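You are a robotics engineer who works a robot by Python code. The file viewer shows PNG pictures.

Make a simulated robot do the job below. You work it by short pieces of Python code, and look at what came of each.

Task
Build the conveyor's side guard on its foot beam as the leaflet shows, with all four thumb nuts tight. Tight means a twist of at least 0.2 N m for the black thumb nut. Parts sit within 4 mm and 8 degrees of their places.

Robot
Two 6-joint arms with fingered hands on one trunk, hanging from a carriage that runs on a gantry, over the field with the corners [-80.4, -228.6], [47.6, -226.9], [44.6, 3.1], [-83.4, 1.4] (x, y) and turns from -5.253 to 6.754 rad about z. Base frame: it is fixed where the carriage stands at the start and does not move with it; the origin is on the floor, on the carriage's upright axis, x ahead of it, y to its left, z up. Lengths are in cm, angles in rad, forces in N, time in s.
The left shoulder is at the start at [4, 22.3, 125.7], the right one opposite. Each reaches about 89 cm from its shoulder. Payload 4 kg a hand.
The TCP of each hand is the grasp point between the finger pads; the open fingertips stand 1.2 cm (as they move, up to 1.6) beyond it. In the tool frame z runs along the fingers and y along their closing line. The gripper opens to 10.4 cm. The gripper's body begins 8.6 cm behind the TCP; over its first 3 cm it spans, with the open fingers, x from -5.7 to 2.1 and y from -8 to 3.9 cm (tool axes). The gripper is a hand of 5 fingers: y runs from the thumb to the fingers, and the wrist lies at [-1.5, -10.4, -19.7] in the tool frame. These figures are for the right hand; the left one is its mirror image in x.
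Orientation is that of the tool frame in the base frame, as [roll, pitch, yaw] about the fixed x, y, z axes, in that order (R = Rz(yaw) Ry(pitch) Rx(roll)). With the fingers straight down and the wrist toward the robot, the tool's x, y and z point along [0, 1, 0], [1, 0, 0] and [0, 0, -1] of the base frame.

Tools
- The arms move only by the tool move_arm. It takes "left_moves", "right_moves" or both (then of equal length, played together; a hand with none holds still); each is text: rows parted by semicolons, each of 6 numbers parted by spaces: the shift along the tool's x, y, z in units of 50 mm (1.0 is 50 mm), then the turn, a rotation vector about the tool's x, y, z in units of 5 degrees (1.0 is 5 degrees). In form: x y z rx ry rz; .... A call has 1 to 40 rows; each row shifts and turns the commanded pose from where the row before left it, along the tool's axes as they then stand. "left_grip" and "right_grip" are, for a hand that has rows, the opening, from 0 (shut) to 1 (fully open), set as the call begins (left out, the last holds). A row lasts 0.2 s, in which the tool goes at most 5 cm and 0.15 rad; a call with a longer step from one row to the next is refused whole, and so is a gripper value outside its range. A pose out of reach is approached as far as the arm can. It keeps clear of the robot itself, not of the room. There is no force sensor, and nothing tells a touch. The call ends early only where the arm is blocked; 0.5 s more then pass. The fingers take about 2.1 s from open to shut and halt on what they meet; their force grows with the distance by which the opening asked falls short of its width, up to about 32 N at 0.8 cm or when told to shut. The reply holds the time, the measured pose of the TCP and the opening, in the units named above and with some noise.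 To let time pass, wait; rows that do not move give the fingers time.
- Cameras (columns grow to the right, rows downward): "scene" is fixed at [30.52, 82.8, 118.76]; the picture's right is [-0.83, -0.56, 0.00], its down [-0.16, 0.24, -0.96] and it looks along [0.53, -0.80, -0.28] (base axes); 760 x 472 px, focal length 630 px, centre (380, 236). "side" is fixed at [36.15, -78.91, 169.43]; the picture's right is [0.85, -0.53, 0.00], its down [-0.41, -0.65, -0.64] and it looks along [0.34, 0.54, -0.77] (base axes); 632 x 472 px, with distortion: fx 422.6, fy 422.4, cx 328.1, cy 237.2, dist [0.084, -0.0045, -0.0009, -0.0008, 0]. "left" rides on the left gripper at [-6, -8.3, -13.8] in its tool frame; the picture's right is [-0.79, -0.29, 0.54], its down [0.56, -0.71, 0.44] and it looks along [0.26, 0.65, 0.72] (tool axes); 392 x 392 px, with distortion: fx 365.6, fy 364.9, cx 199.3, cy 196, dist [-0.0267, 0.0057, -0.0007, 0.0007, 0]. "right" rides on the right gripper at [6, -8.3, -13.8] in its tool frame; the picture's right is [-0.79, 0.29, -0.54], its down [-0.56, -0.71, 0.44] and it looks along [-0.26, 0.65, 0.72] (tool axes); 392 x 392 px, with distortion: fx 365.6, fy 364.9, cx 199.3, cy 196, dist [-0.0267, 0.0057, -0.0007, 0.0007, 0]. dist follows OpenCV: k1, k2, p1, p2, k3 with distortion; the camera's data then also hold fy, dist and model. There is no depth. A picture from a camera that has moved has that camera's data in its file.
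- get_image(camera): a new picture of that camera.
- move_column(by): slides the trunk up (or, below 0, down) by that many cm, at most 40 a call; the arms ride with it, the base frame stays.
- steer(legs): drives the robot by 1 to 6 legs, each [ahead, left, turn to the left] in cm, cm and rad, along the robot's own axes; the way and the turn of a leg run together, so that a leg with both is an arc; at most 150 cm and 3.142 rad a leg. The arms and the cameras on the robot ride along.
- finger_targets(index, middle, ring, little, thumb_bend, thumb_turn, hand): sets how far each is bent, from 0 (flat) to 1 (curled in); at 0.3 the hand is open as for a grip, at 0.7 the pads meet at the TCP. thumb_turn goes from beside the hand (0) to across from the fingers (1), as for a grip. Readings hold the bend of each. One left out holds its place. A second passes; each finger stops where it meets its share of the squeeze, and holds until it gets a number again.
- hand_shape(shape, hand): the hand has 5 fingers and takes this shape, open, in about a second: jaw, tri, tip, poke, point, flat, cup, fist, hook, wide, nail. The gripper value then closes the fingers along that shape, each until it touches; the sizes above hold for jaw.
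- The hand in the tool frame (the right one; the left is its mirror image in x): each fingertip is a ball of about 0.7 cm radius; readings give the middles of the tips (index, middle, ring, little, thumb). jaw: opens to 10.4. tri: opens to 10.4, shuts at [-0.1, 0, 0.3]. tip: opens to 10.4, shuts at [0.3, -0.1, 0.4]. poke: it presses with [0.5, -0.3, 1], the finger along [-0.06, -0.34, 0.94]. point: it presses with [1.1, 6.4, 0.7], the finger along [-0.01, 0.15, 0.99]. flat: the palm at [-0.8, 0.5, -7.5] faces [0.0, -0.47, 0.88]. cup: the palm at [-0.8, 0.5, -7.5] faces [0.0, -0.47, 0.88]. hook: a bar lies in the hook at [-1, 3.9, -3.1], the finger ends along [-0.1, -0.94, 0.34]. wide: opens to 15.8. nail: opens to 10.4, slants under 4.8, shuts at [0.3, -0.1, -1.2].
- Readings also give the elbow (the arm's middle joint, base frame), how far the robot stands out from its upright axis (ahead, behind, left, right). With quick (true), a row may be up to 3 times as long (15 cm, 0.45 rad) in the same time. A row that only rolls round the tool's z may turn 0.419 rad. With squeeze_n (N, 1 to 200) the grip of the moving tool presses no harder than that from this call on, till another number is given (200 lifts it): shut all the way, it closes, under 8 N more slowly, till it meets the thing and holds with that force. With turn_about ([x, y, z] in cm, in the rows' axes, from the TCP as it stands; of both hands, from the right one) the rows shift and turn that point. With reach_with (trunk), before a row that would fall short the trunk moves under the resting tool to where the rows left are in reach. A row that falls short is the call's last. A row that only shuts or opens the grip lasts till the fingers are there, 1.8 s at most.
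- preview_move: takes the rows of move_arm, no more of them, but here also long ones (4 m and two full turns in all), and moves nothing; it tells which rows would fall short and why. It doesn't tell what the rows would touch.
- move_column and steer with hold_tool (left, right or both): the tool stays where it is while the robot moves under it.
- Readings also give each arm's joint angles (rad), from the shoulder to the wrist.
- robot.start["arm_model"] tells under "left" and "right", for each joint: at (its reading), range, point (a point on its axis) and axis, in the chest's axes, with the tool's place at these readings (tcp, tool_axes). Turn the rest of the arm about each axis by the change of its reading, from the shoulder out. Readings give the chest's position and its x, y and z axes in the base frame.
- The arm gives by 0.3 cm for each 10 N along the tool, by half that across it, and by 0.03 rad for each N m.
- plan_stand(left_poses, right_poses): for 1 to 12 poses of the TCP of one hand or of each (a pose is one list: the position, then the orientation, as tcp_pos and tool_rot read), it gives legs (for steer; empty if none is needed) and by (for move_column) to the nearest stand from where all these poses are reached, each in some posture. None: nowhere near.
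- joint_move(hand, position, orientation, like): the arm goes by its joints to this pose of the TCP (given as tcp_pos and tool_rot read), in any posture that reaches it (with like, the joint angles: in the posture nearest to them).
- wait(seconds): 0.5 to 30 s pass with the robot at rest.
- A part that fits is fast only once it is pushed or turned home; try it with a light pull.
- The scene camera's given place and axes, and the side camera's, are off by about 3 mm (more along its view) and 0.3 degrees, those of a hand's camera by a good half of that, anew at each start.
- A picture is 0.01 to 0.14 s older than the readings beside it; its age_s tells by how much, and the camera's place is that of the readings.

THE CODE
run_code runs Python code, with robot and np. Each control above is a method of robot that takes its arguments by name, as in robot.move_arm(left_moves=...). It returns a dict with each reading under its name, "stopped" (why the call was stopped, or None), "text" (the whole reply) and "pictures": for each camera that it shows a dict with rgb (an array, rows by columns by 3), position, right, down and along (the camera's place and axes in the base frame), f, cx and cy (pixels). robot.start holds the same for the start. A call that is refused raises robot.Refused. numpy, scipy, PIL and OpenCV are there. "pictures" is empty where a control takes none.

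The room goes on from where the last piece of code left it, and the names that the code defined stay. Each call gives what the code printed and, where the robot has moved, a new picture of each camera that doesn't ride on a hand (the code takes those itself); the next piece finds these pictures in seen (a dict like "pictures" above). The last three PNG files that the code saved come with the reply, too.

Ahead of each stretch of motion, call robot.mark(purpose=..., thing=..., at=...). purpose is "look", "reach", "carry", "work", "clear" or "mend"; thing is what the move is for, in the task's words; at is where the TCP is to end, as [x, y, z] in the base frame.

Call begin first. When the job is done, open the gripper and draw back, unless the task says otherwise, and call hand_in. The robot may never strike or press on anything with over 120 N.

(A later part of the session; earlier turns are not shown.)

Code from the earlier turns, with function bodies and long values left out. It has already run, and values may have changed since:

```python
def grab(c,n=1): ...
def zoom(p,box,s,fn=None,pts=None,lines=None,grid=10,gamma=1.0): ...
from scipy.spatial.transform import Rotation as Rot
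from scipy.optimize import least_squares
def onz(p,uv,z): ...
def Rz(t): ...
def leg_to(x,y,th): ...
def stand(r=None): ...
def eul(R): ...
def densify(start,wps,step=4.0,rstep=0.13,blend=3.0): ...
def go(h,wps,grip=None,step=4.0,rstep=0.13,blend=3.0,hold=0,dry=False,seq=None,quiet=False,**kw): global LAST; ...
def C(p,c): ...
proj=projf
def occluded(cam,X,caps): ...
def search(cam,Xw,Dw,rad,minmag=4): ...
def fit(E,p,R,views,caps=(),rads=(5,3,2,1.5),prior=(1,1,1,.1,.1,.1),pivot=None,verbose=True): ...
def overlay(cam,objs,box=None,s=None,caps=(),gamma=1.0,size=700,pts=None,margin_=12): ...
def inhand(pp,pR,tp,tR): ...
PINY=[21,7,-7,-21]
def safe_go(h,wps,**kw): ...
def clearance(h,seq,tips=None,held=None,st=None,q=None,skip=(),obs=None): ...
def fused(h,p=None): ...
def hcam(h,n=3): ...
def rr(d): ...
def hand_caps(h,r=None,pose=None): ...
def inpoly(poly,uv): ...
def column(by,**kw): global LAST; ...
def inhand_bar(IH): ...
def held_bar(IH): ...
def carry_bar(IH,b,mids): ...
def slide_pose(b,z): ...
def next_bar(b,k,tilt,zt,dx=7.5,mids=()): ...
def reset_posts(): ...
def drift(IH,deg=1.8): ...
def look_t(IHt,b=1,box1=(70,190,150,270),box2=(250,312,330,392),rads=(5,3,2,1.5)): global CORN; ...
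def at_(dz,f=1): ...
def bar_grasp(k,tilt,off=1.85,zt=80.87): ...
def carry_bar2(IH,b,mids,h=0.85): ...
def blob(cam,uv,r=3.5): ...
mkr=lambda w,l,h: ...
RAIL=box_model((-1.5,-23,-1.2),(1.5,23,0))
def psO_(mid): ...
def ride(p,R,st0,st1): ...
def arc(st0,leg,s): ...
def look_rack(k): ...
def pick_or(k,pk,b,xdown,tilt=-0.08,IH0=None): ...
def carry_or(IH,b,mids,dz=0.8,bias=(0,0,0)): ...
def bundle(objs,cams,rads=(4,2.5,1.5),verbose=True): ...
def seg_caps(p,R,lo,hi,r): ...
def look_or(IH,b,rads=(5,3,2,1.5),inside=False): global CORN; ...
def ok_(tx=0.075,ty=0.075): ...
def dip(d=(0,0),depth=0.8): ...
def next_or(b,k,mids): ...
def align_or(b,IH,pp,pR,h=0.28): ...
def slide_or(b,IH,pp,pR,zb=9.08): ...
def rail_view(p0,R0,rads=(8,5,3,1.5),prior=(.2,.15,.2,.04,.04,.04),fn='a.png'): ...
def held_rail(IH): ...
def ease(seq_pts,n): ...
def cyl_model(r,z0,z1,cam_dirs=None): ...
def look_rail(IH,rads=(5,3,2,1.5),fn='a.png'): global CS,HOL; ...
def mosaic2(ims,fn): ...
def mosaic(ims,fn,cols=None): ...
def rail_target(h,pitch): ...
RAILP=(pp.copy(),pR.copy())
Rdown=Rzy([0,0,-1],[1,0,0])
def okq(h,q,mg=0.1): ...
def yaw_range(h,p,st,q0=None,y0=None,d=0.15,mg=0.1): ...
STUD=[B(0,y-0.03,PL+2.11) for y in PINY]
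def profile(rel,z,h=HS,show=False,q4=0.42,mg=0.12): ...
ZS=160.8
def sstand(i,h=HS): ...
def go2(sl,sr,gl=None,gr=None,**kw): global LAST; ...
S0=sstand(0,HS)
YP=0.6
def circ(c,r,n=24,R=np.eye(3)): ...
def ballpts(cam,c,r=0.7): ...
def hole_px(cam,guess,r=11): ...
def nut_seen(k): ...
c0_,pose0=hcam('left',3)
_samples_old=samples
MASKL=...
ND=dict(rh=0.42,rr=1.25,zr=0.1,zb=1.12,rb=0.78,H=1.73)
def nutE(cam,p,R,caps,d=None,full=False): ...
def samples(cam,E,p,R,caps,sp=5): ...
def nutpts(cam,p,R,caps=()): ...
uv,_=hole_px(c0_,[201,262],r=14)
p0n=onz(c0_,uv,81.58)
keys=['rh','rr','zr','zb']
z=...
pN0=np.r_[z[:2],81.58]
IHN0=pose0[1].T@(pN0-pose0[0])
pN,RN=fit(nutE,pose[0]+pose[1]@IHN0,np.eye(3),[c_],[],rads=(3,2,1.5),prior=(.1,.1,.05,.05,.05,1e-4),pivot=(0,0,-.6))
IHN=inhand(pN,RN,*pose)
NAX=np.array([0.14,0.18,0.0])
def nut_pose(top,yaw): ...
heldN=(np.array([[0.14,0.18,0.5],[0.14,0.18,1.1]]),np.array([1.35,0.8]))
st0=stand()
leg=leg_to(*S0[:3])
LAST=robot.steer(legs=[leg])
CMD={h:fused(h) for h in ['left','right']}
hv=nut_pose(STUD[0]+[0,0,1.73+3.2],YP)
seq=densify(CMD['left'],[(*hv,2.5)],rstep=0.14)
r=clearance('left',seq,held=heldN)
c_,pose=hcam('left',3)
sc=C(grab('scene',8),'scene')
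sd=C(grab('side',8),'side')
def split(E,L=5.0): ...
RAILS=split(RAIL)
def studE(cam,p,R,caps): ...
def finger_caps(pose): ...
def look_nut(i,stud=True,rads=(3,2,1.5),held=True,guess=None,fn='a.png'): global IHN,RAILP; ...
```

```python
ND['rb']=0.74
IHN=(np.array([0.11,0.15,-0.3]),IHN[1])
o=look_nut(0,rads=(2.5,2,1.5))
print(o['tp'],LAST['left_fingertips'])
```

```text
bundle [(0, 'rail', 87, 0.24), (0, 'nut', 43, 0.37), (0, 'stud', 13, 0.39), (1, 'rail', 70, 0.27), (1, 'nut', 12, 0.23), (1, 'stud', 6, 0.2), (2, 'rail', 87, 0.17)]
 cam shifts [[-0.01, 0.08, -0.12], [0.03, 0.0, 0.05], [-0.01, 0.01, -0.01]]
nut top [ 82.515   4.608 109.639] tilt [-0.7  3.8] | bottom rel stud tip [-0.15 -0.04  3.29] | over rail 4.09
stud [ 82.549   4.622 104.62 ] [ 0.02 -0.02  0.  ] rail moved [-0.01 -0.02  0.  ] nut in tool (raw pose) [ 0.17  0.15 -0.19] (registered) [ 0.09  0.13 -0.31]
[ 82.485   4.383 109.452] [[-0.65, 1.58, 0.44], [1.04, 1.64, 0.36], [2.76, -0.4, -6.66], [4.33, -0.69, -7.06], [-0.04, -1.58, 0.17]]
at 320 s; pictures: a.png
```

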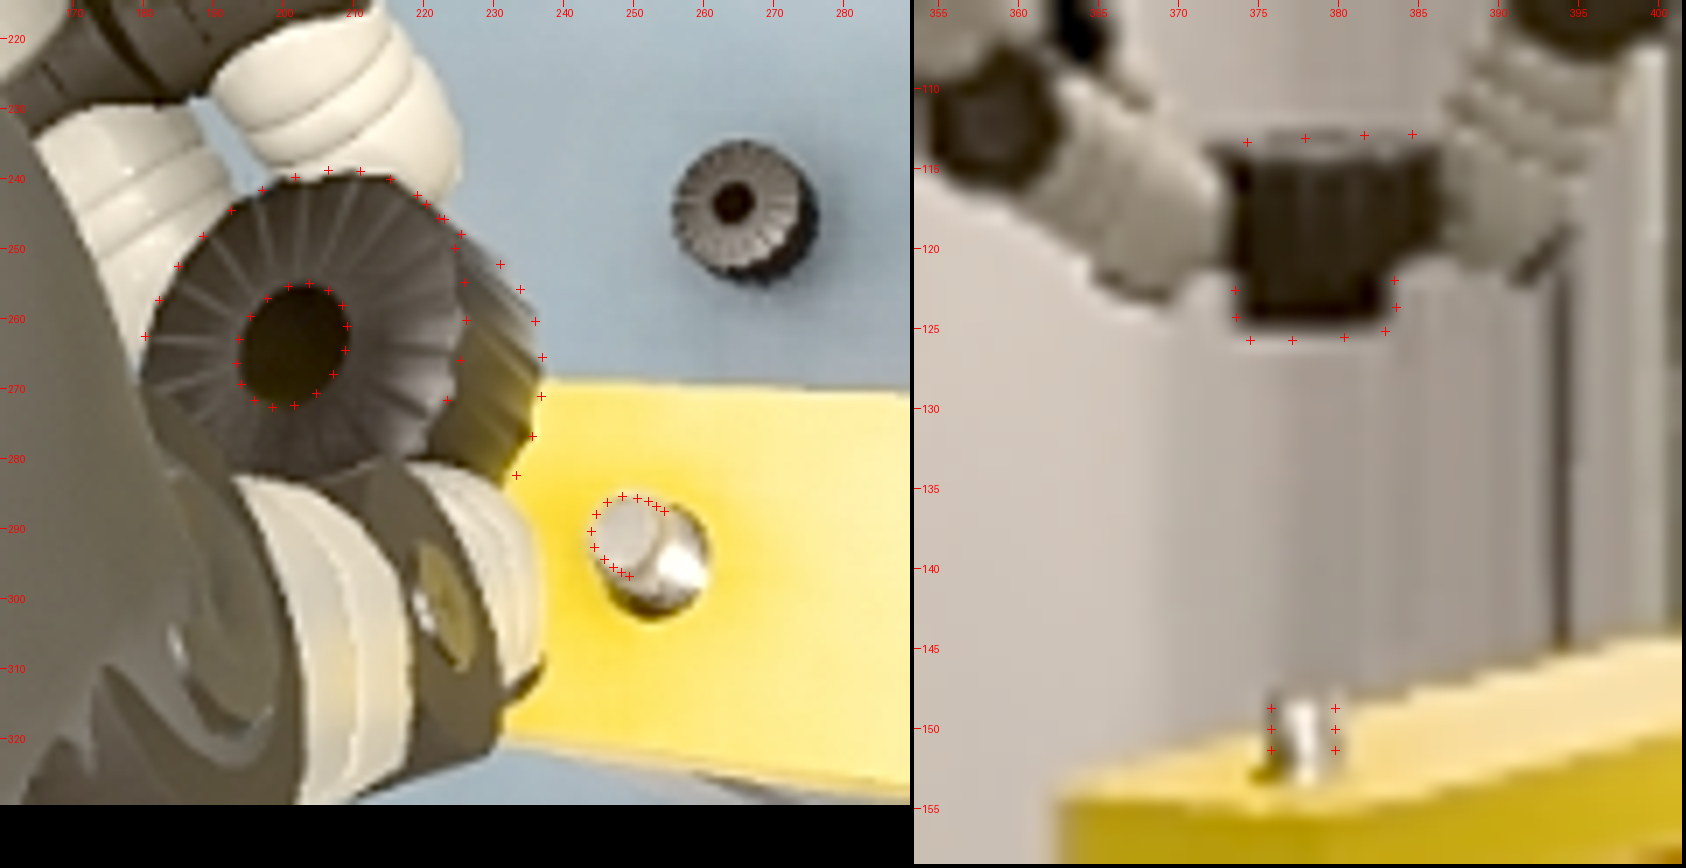

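```python
ND.update(rr=1.278,rh=0.43,zb=1.09,H=1.68,rb=0.73)
IHN=(np.array([0.1,0.14,-0.31]),Rdown.T@Rz(-YP))
STUD[0]=np.array([82.548,4.615,104.6])
p0_,R0_=CMD['left']
go('left',[(p0_+[0.04,0,-2.3],R0_,1.2),(p0_+[0.04,0,-3.05],R0_,0.4)],blend=0.01,hold=1)
o=look_nut(0,stud=False,rads=(2.5,2,1.5))
```

```text
check left rows 5 margin 0.39 err 0.00 maxdq 0.04 elbow z 127 qend [ 0.1   0.01  0.    1.44 -0.6  -1.3   1.25]
left t 321.5 at [ 82.45   4.54 106.49] err [-0.04  0.12 -0.01] rot err [-0.003 -0.003 -0.   ] gap 1.84 bend [0.63, 0.64, 1.0, 1.0, 0.63, 1.0] chest z 160.69
bundle [(0, 'rail', 85, 0.18), (0, 'nut', 43, 0.27), (1, 'rail', 69, 0.26), (1, 'nut', 12, 0.16), (2, 'rail', 84, 0.18)]
 cam shifts [[0.05, 0.01, -0.16], [0.03, 0.01, 0.05], [-0.02, 0.01, -0.0]]
nut top [ 82.614   4.693 106.62 ] tilt [0.  1.7] | bottom rel stud tip [0.02 0.08 0.34] | over rail 1.12
stud [ 82.548   4.615 104.6  ] [0. 0. 0.] rail moved [-0.01 -0.02 -0.  ] nut in tool (raw pose) [ 0.06  0.16 -0.16] (registered) [ 0.08  0.12 -0.32]
at 322 s; pictures: scene, side, a.png
```

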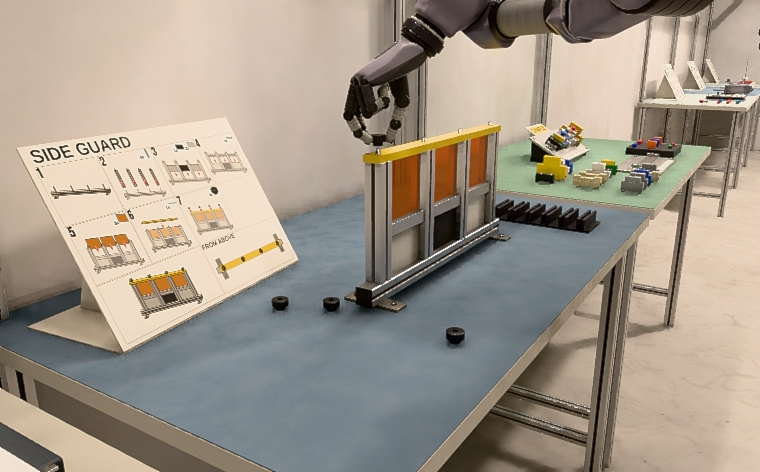

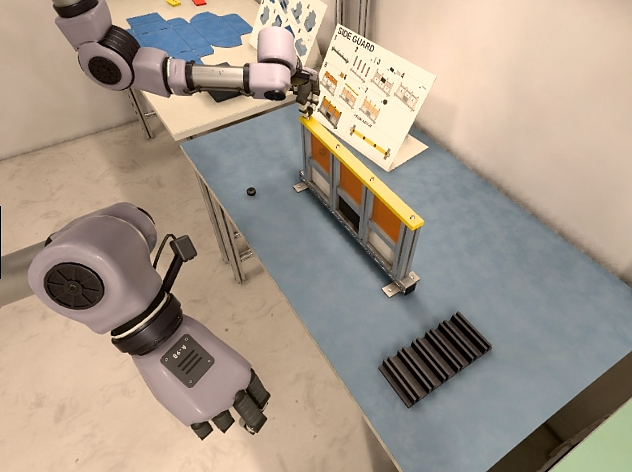

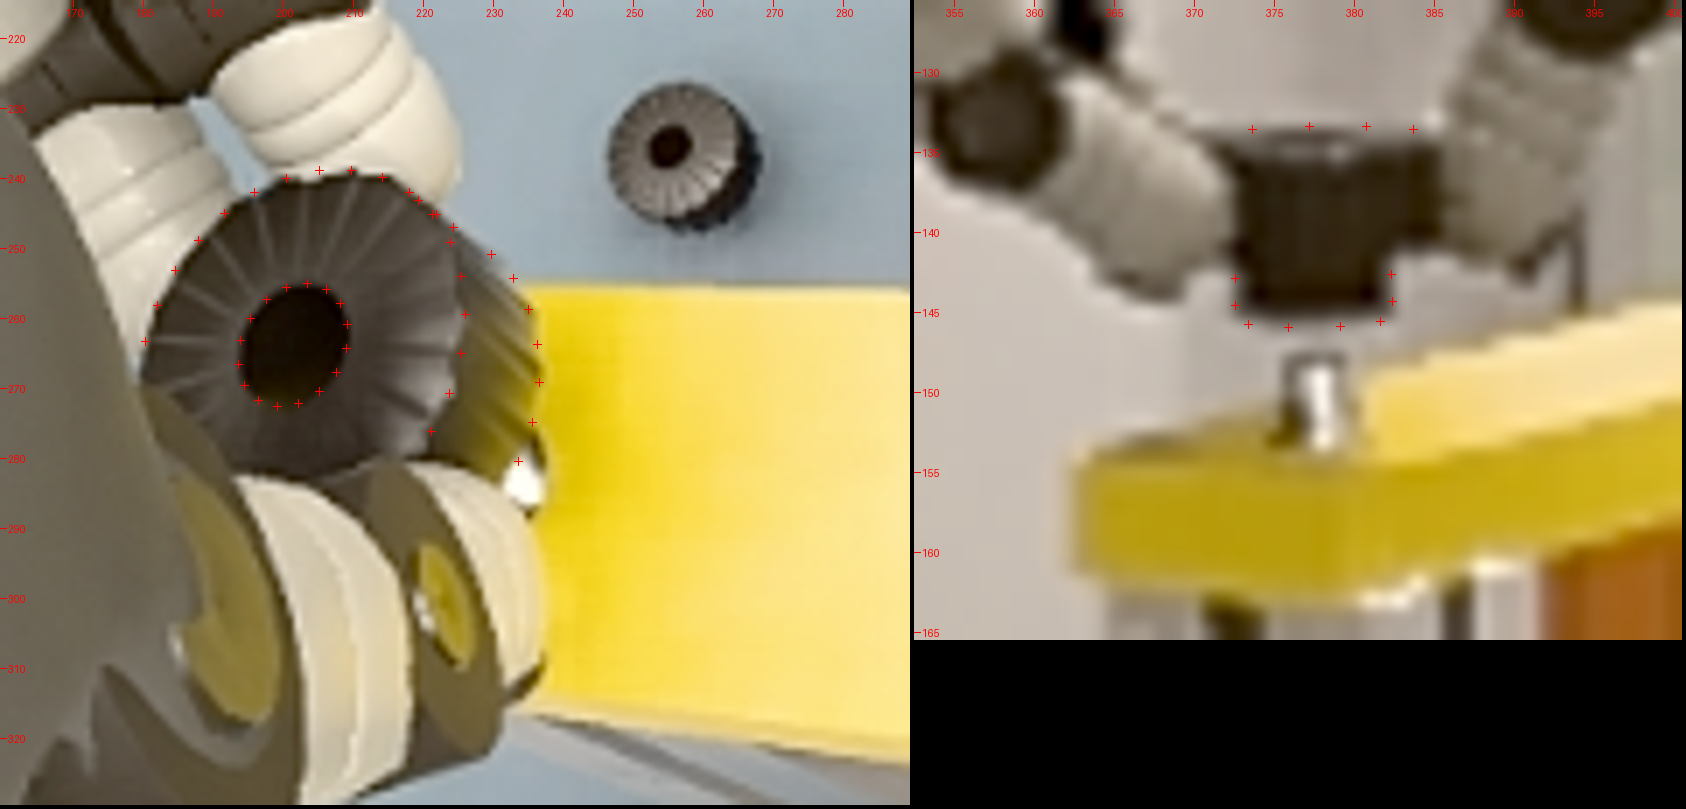

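```python
p0_,R0_=CMD['left']
go('left',None,seq=[(p0_+[-0.03,-0.07,-z],R0_) for z in(.1,.3,.5,.75)],hold=1)
o=look_nut(0,stud=False,rads=(3,2,1.5));print(LAST['left_fingertips'])
```

```text
check left rows 5 margin 0.39 err 0.00 maxdq 0.01 elbow z 127 qend [ 0.1   0.01  0.    1.42 -0.6  -1.28  1.27]
left t 322.6 at [ 82.55   4.37 105.76] err [0.08 0.02 0.01] rot err [-0.005 -0.005 -0.001] gap 1.86 bend [0.64, 0.64, 1.0, 1.0, 0.63, 1.0] chest z 160.7
bundle [(0, 'rail', 88, 0.17), (0, 'nut', 43, 0.26), (1, 'rail', 68, 0.27), (1, 'nut', 13, 0.12), (2, 'rail', 84, 0.19)]
 cam shifts [[-0.01, 0.02, -0.13], [0.01, -0.0, 0.05], [-0.02, 0.01, -0.01]]
nut top [ 82.607   4.584 106.03 ] tilt [0.2 0.4] | bottom rel stud tip [ 0.05 -0.02 -0.25] | over rail 0.53
stud [ 82.548   4.615 104.6  ] [0. 0. 0.] rail moved [ 0.04 -0.01  0.01] nut in tool (raw pose) [ 0.12  0.08 -0.23] (registered) [ 0.09  0.08 -0.36]
[[-0.65, 1.58, 0.44], [0.99, 1.61, 0.26], [2.76, -0.4, -6.66], [4.33, -0.69, -7.06], [-0.01, -1.59, 0.25]]
at 323 s; pictures: scene, side, a.png
```

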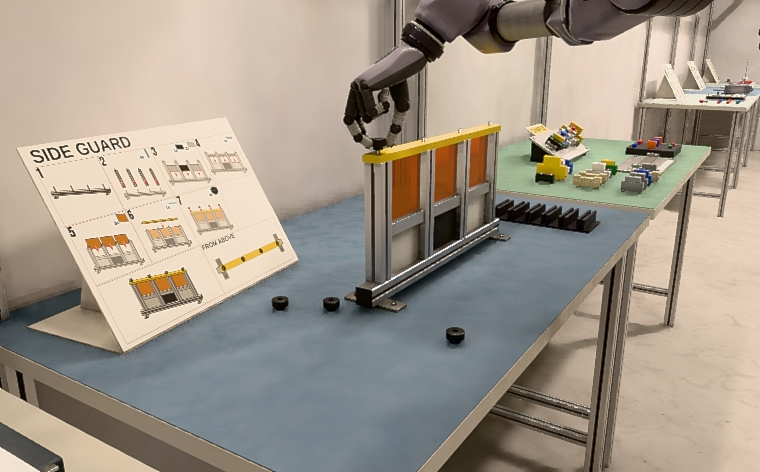

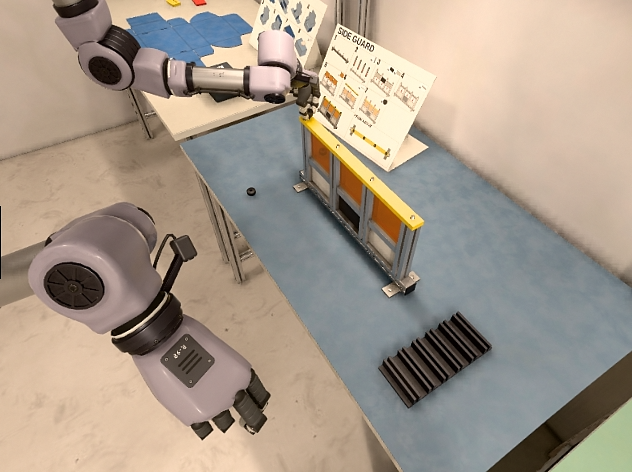

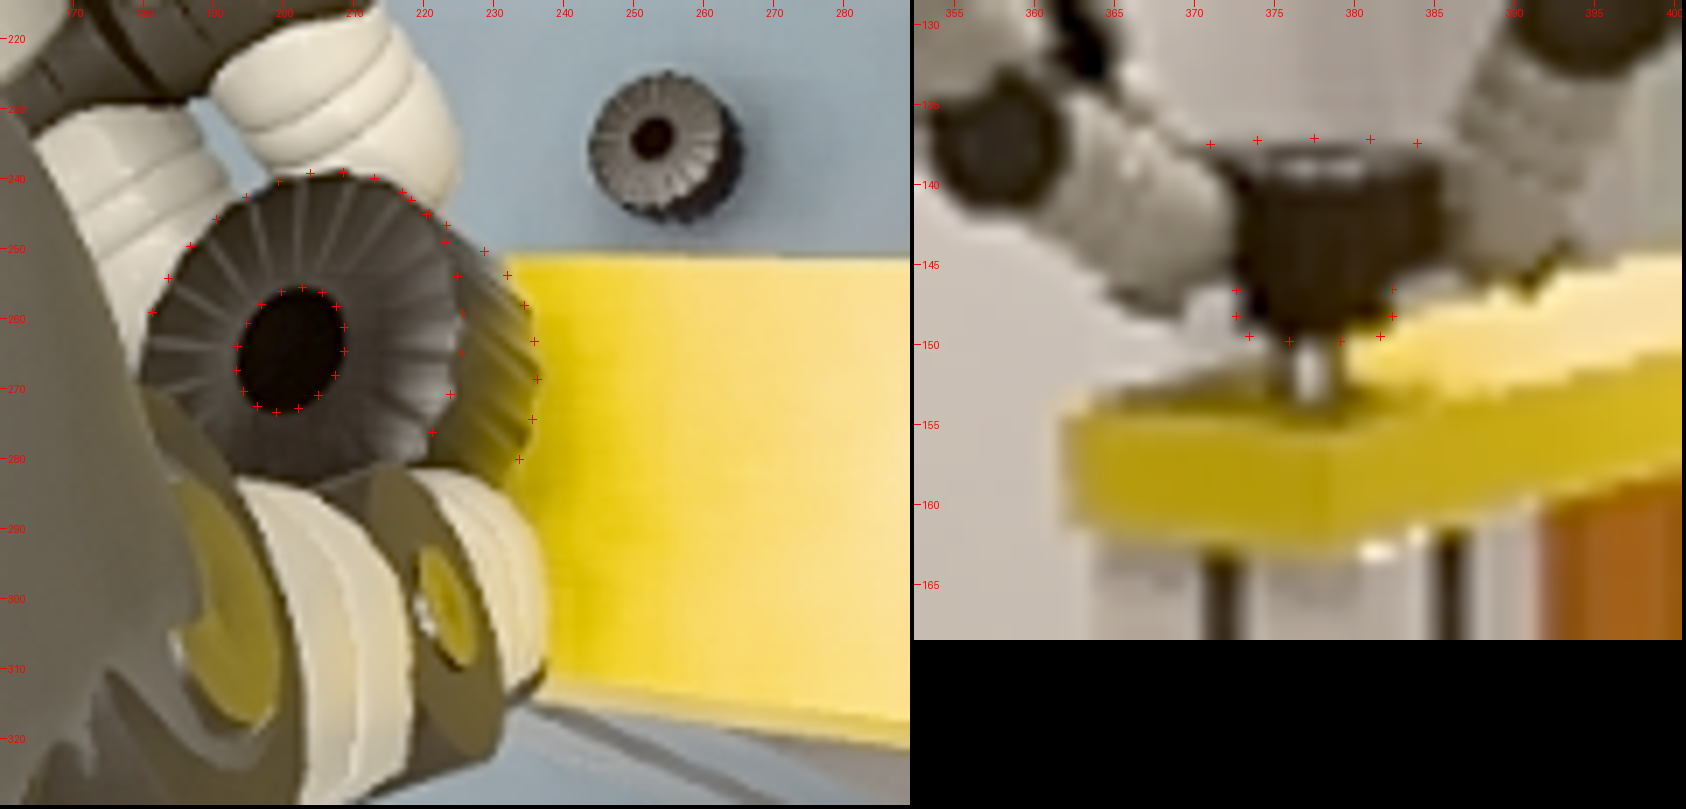

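```python
NAX=np.array([0.11,0.13,0.0]);ECMD=np.array([0.04,0.02,-0.02])
def cyaw(R=None): return eul((CMD['left'][1] if R is None else R)@Rdown.T)[2]
def on_axis(i,yaw,z):
    R=Rz(yaw)@Rdown;return np.r_[(STUD[i]-ECMD-R@NAX)[:2],z],R
def stroke(i,y0,y1,dz,d=0.148,blend_rows=4,z0=None,**kw):
    n=int(np.ceil(abs(y1-y0)/d));p0=CMD['left'][0];z0=p0[2] if z0 is None else z0
    off=p0-on_axis(i,y0,z0)[0];seq=[]
    for k in range(1,n+1):
        p,R=on_axis(i,y0+(y1-y0)*k/n,z0+dz*k/n);seq.append((p+off*max(0,1-k/blend_rows),R))
    r=clearance('left',seq[::3]+seq[-1:],skip=['rail','S%d'%i,'P%d'%i]);print('margin %.2f'%r[0],min(r[2]))
    if r[0]<0.05 or min(r[2])[0]<0.2: raise Exception('stroke')
    go('left',None,seq=seq,quiet=True,**kw)
YAW=cyaw();print(YAW,stand())
YEND=stand()[2]-np.radians(118);YBEG=stand()[2]+np.radians(143)
stroke(0,YAW,YEND,-0.15);YAW=YEND
print(LAST['left_fingertips'],LAST['left_joint angles'])
o=look_nut(0,stud=False,rads=(3,2,1.5))
```

```text
0.5999999999999999 (23.36, -2.18, np.float64(-0.5557691342208543), 160.7)
margin 0.16 (1.98, 'up0', 4)
left t 327.4 at [ 82.84   4.87 105.73] err [0.27 0.11 0.13] rot err [-0.01  -0.     0.003] gap 1.85 bend [0.64, 0.64, 1.0, 1.0, 0.63, 1.0] chest z 160.69
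[[-0.65, 1.58, 0.44], [1.04, 1.53, 0.31], [2.76, -0.4, -6.66], [4.33, -0.69, -7.06], [-0.01, -1.59, 0.25]] [0.625, 0.319, 0.0, 0.759, 0.759, -1.841, -2.264]
bundle [(0, 'rail', 25, 0.35), (0, 'nut', 42, 0.23), (1, 'rail', 68, 0.26), (1, 'nut', 12, 0.19), (2, 'rail', 82, 0.18)]
 cam shifts [[0.07, 0.0, 0.03], [0.02, 0.0, 0.03], [-0.04, 0.01, -0.03]]
nut top [ 82.786   4.621 105.945] tilt [0.5 1.2] | bottom rel stud tip [ 0.2   0.02 -0.33] | over rail 0.45
stud [ 82.548   4.615 104.6  ] [0. 0. 0.] rail moved [ 0.04 -0.01  0.01] nut in tool (raw pose) [ 0.19  0.1  -0.28] (registered) [ 0.16  0.16 -0.25]
at 327 s; pictures: scene, side, a.png
```

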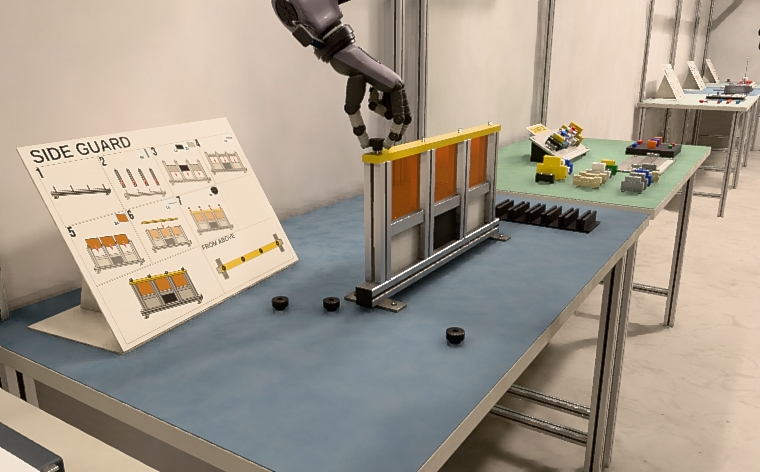

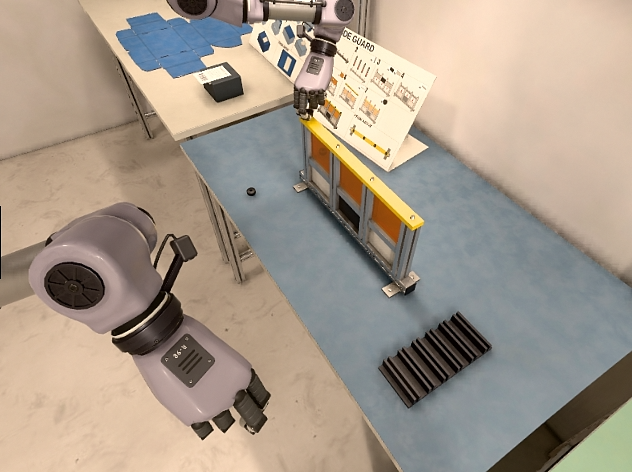

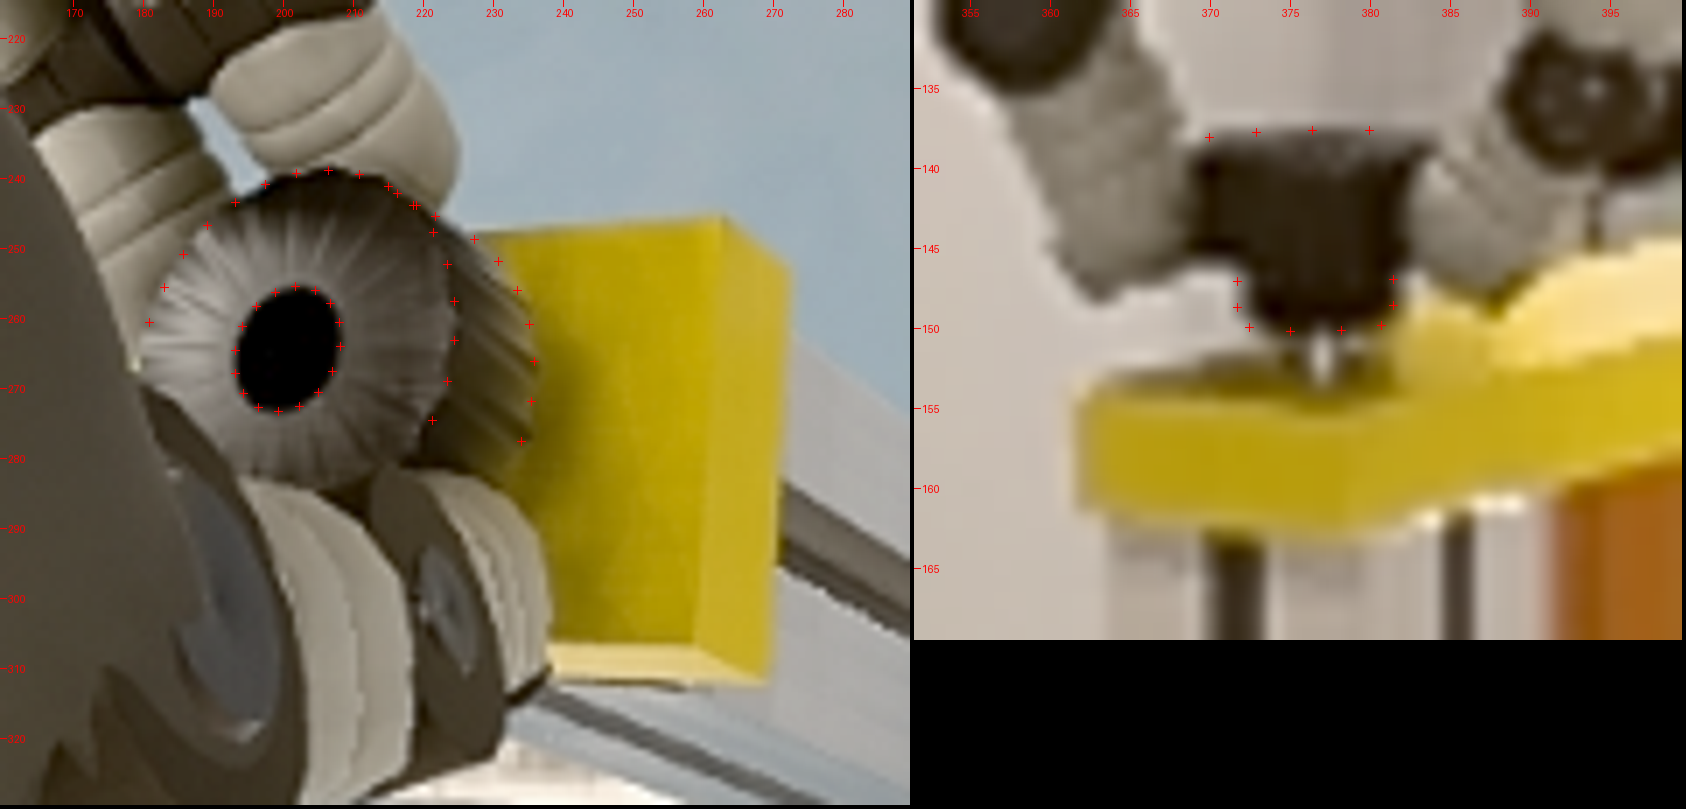

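```python
def roll(dyaw,d=0.3,grip=None,lead=0,**kw):
    """turn the left tool about the nut axis by dyaw (about world z); tool z points down"""
    global LAST
    n=int(np.ceil(abs(dyaw)/d));w=np.ones(n+1);w[0]=w[-1]=0.5;w*=dyaw/w.sum()
    rows=['0 0 0 0 0 0']*lead+['0 0 0 0 0 %.5f'%(-np.degrees(a)/5) for a in w]
    a=dict(left_moves='; '.join(rows),turn_about=[float(v) for v in NAX])
    if grip is not None: a['left_grip']=float(grip)
    t0=LAST['clock'];LAST=robot.move_arm(**a,**kw)
    p,R=CMD['left'];c=p+R@NAX;R2=R@Rz(-dyaw);CMD['left']=(c-R2@NAX,R2)
    f=fused('left');print('roll',LAST['stopped'],'dt',round(LAST['clock']-t0,1),'err',(f[0]-CMD['left'][0]).round(2),Rot.from_matrix(f[1]@R2.T).as_rotvec().round(3),'gap',LAST['left_finger_gap'],LAST['left_joint angles'])
robot.mark(purpose='work',thing='thumb nut',at=(STUD[0]+[0,0,0.8]).tolist())
roll(YBEG-YAW,grip=0.44,lead=2);YAW=YBEG
c,pose=hcam('left',2);sc=C(grab('scene',8),'scene')
mosaic([zoom(c,(140,195,290,345),6,None,gamma=.7),zoom(sc,(354,125,402,167),16,None,gamma=.7,grid=5)],'a.png',2)
print(pose[1].T@(STUD[0]+[0,0,1.35]-pose[0]))
```

```text
roll None dt 5.5 err [ 0.03  0.12 -0.06] [ 0.002  0.    -0.004] gap 4.6 [0.55, 0.026, 0.0, 0.785, -0.377, -1.848, 2.464]
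[ 0.137  0.037 -0.414]
at 333 s; pictures: scene, side, a.png
```

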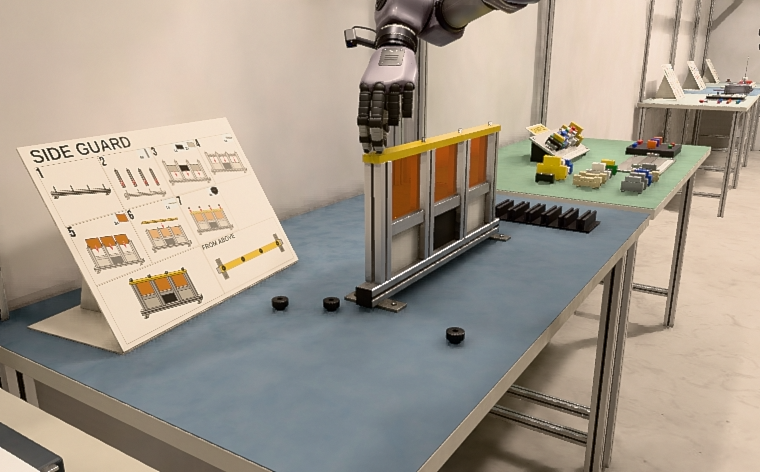

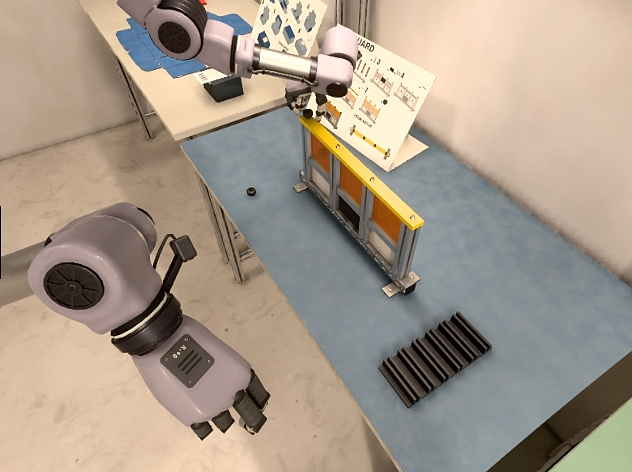

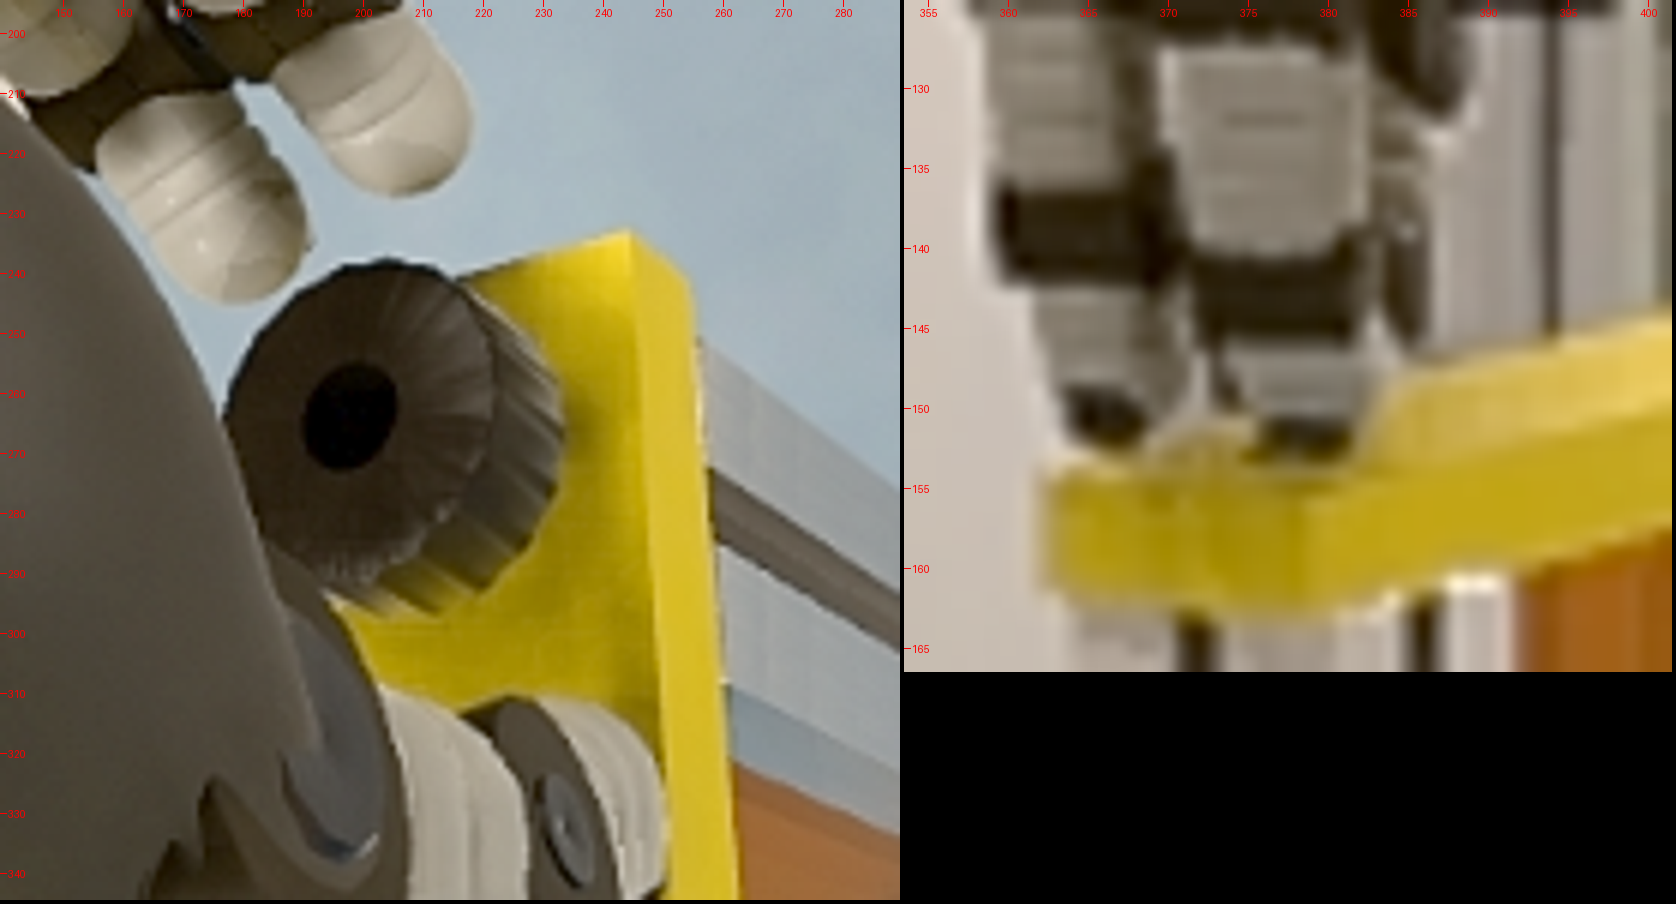

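```python
def roll(dyaw,d=0.3,grip=None,lead=0,shift=None,**kw):
    global LAST
    n=int(np.ceil(abs(dyaw)/d));w=np.ones(n+1);w[0]=w[-1]=0.5;w*=dyaw/w.sum()
    if shift is not None and abs(w[-1])>0.145: w[:-1]*=(dyaw-np.sign(dyaw)*0.14)/w[:-1].sum();w[-1]=np.sign(dyaw)*0.14
    p,R=CMD['left'];c=p+R@NAX;R2=R@Rz(-dyaw)
    rows=['0 0 0 0 0 0']*lead+['0 0 0 0 0 %.5f'%(-np.degrees(a)/5) for a in w]
    if shift is not None:
        s=(R@Rz(-w[:-1].sum())).T@np.array(shift)/5;rows[-1]='%.5f %.5f %.5f 0 0 %.5f'%(*s,-np.degrees(w[-1])/5);c=c+np.array(shift)
    a=dict(left_moves='; '.join(rows),turn_about=[float(v) for v in NAX])
    if grip is not None: a['left_grip']=float(grip)
    t0=LAST['clock'];LAST=robot.move_arm(**a,**kw);CMD['left']=(c-R2@NAX,R2)
    f=fused('left');print('roll %.0f'%np.degrees(dyaw),LAST['stopped'],'dt',round(LAST['clock']-t0,1),'err',(f[0]-CMD['left'][0]).round(2),Rot.from_matrix(f[1]@R2.T).as_rotvec().round(3),'gap',LAST['left_finger_gap'],[LAST['left_fingertips'][k] for k in(0,1,4)])
roll(YEND-YAW,d=0.17,grip=0.0,lead=2,squeeze_n=15);YAW=YEND
o=look_nut(0,stud=False,rads=(3,2,1.5),guess=np.r_[STUD[0][:2]+[0.15,0],105.83])
```

```text
roll -261 None dt 8.0 err [-0.04  0.08 -0.18] [0.002 0.006 0.001] gap 1.91 [[-0.65, 1.64, 0.46], [1.01, 1.59, 0.31], [0.0, -1.74, 0.21]]
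bundle [(0, 'rail', 42, 0.29), (0, 'nut', 41, 0.24), (1, 'rail', 66, 0.27), (1, 'nut', 14, 0.13), (2, 'rail', 82, 0.15)]
 cam shifts [[-0.01, -0.02, -0.03], [0.02, 0.0, 0.05], [-0.01, 0.01, -0.01]]
nut top [ 82.539   4.624 105.892] tilt [1.  0.4] | bottom rel stud tip [-0.02  0.04 -0.39] | over rail 0.39
stud [ 82.548   4.615 104.6  ] [0. 0. 0.] rail moved [ 0.02 -0.01 -0.01] nut in tool (raw pose) [ 0.19  0.1  -0.47] (registered) [ 0.18  0.08 -0.5 ]
at 341 s; pictures: scene, side, a.png
```

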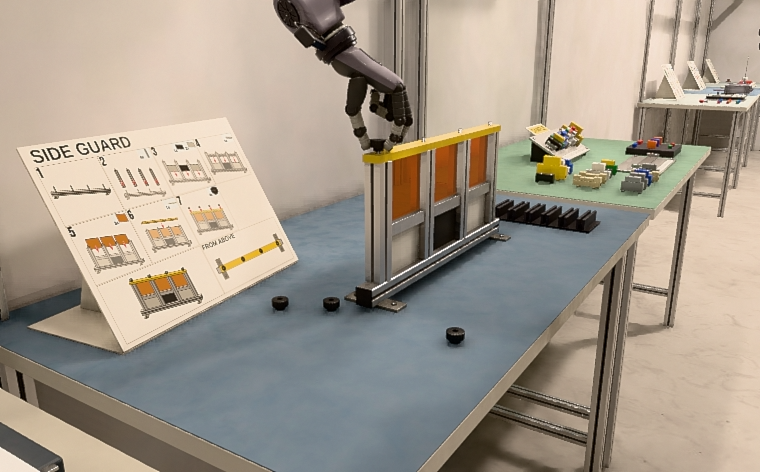

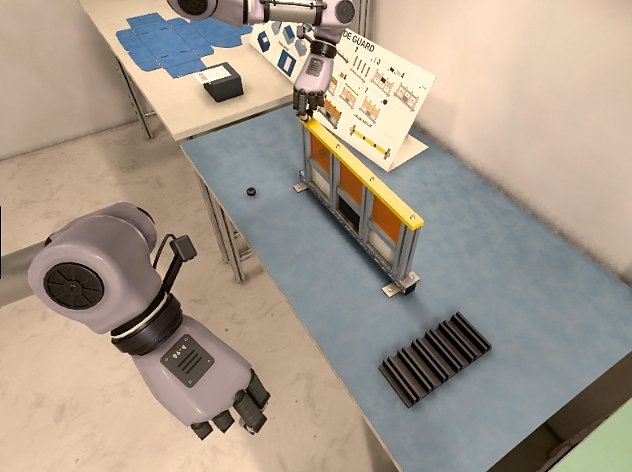

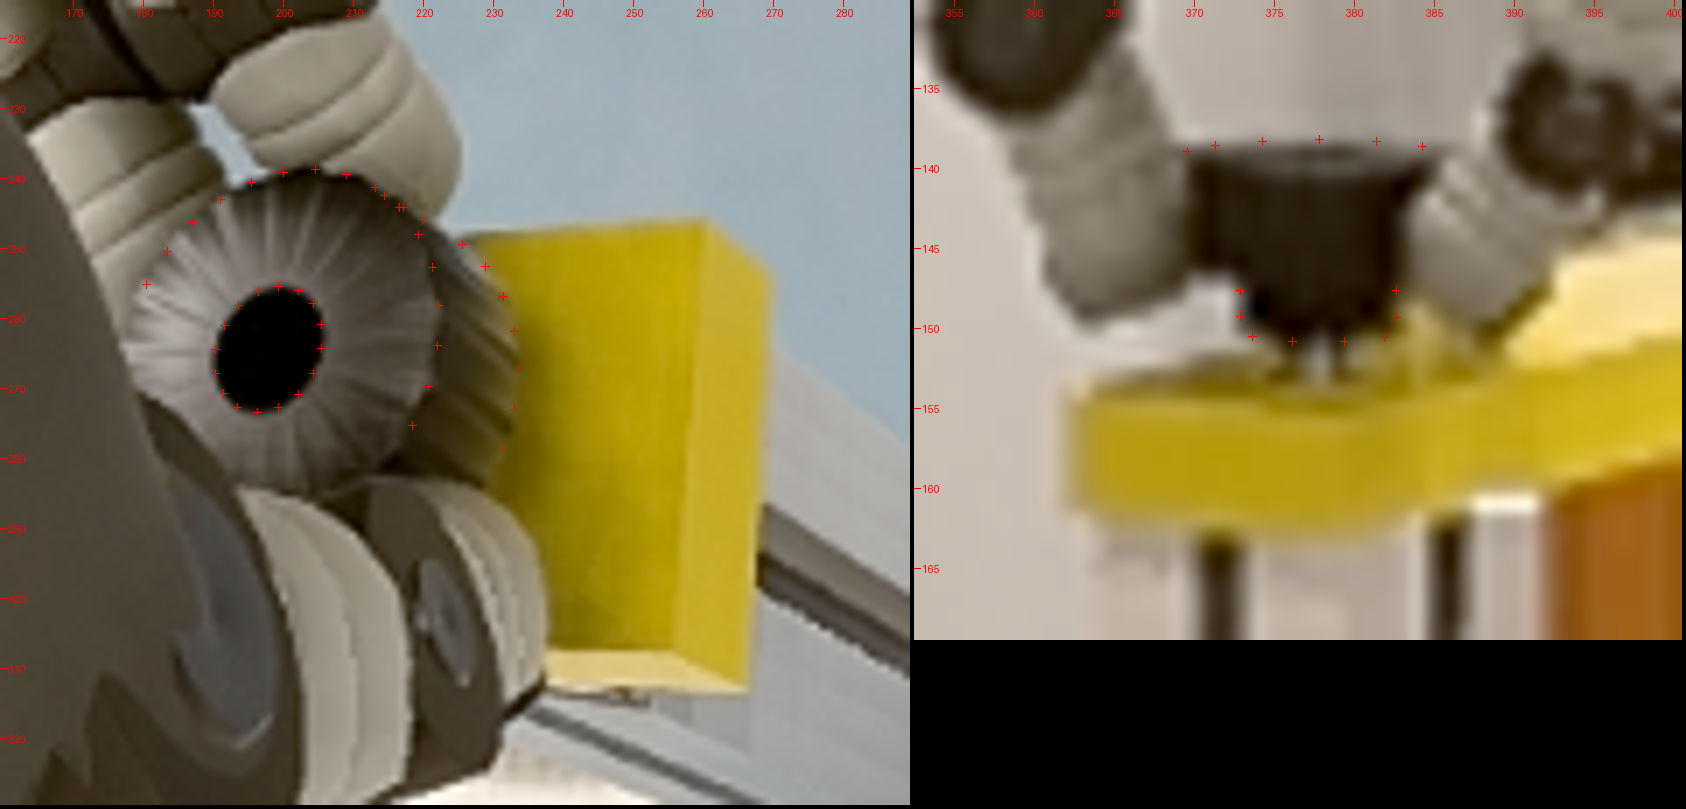

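```python
def cycle(i,sq=15,shift=None,yend=None,d=0.17,look=True,ztop=None):
    global YAW
    roll(YBEG-YAW,d=0.33,grip=0.44,lead=2,shift=shift);YAW=YBEG
    ye=YEND if yend is None else yend
    roll(ye-YAW,d=d,grip=0.0,lead=2,squeeze_n=sq);YAW=ye
    if look: return look_nut(i,stud=False,rads=(3,2,1.5),guess=np.r_[STUD[i][:2],ztop])
for k in range(3):
    o=cycle(0,ztop=o['nut'][2]-0.07)
    if o['bot'][2]-o['rail'][0][2]<0.12: break
```

```text
roll 261 None dt 5.2 err [ 0.17 -0.01 -0.02] [ 0.002 -0.004 -0.002] gap 4.68 [[-0.81, 3.02, 0.41], [1.02, 2.94, 0.4], [-0.02, -3.17, 0.35]]
roll -261 None dt 7.6 err [ 0.12  0.07 -0.1 ] [-0.008 -0.    -0.002] gap 1.94 [[-0.74, 1.63, 0.46], [0.96, 1.61, 0.41], [-0.07, -1.62, 0.25]]
bundle [(0, 'rail', 41, 0.26), (0, 'nut', 42, 0.2), (1, 'rail', 66, 0.26), (1, 'nut', 12, 0.18), (2, 'rail', 83, 0.18)]
 cam shifts [[-0.08, 0.0, -0.1], [0.01, -0.0, 0.05], [-0.03, 0.02, -0.01]]
nut top [ 82.582   4.616 105.795] tilt [1.1 0.8] | bottom rel stud tip [ 0.01  0.03 -0.48] | over rail 0.3
stud [ 82.548   4.615 104.6  ] [0. 0. 0.] rail moved [ 0.06 -0.02  0.  ] nut in tool (raw pose) [ 0.13  0.19 -0.3 ] (registered) [ 0.18  0.12 -0.4 ]
roll 261 None dt 5.1 err [ 0.17  0.04 -0.11] [ 0.002 -0.001 -0.005] gap 4.58 [[-0.79, 2.94, 0.42], [0.95, 2.97, 0.4], [0.01, -3.13, 0.3]]
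roll -261 None dt 7.5 err [-0.01 -0.   -0.09] [-0.001  0.006 -0.006] gap 1.86 [[-0.72, 1.65, 0.48], [1.04, 1.53, 0.38], [-0.07, -1.71, 0.23]]
bundle [(0, 'rail', 44, 0.28), (0, 'nut', 41, 0.28), (1, 'rail', 66, 0.26), (1, 'nut', 12, 0.25), (2, 'rail', 82, 0.18)]
 cam shifts [[-0.09, -0.01, -0.13], [0.01, -0.0, 0.05], [-0.02, 0.01, -0.01]]
nut top [ 82.533   4.647 105.707] tilt [ 0.3 -0.1] | bottom rel stud tip [-0.01  0.04 -0.57] | over rail 0.21
stud [ 82.548   4.615 104.6  ] [0. 0. 0.] rail moved [ 0.04 -0.01  0.01] nut in tool (raw pose) [ 0.08  0.07 -0.19] (registered) [ 0.12 -0.01 -0.32]
roll 261 None dt 5.1 err [ 0.06 -0.06 -0.07] [-0.001 -0.001 -0.005] gap 4.62 [[-0.73, 3.01, 0.39], [1.02, 3.04, 0.38], [-0.03, -3.1, 0.24]]
roll -261 None dt 7.6 err [ 0.05 -0.01 -0.17] [-0.008  0.004 -0.006] gap 1.7 [[-0.75, 1.56, 0.39], [1.05, 1.45, 0.43], [-0.02, -1.58, 0.36]]
bundle [(0, 'rail', 44, 0.44), (0, 'nut', 42, 0.26), (1, 'rail', 66, 0.27), (1, 'nut', 12, 0.1), (2, 'rail', 82, 0.19)]
 cam shifts [[-0.02, -0.01, -0.01], [0.01, -0.0, 0.05], [-0.03, 0.02, -0.01]]
nut top [ 82.575   4.616 105.604] tilt [1.1 0.4] | bottom rel stud tip [ 0.01  0.03 -0.68] | over rail 0.11
stud [ 82.548   4.615 104.6  ] [0. 0. 0.] rail moved [ 0.06 -0.02 -0.  ] nut in tool (raw pose) [ 0.09  0.11 -0.18] (registered) [ 0.09  0.08 -0.19]
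at 379 s; pictures: scene, side, a.png
```

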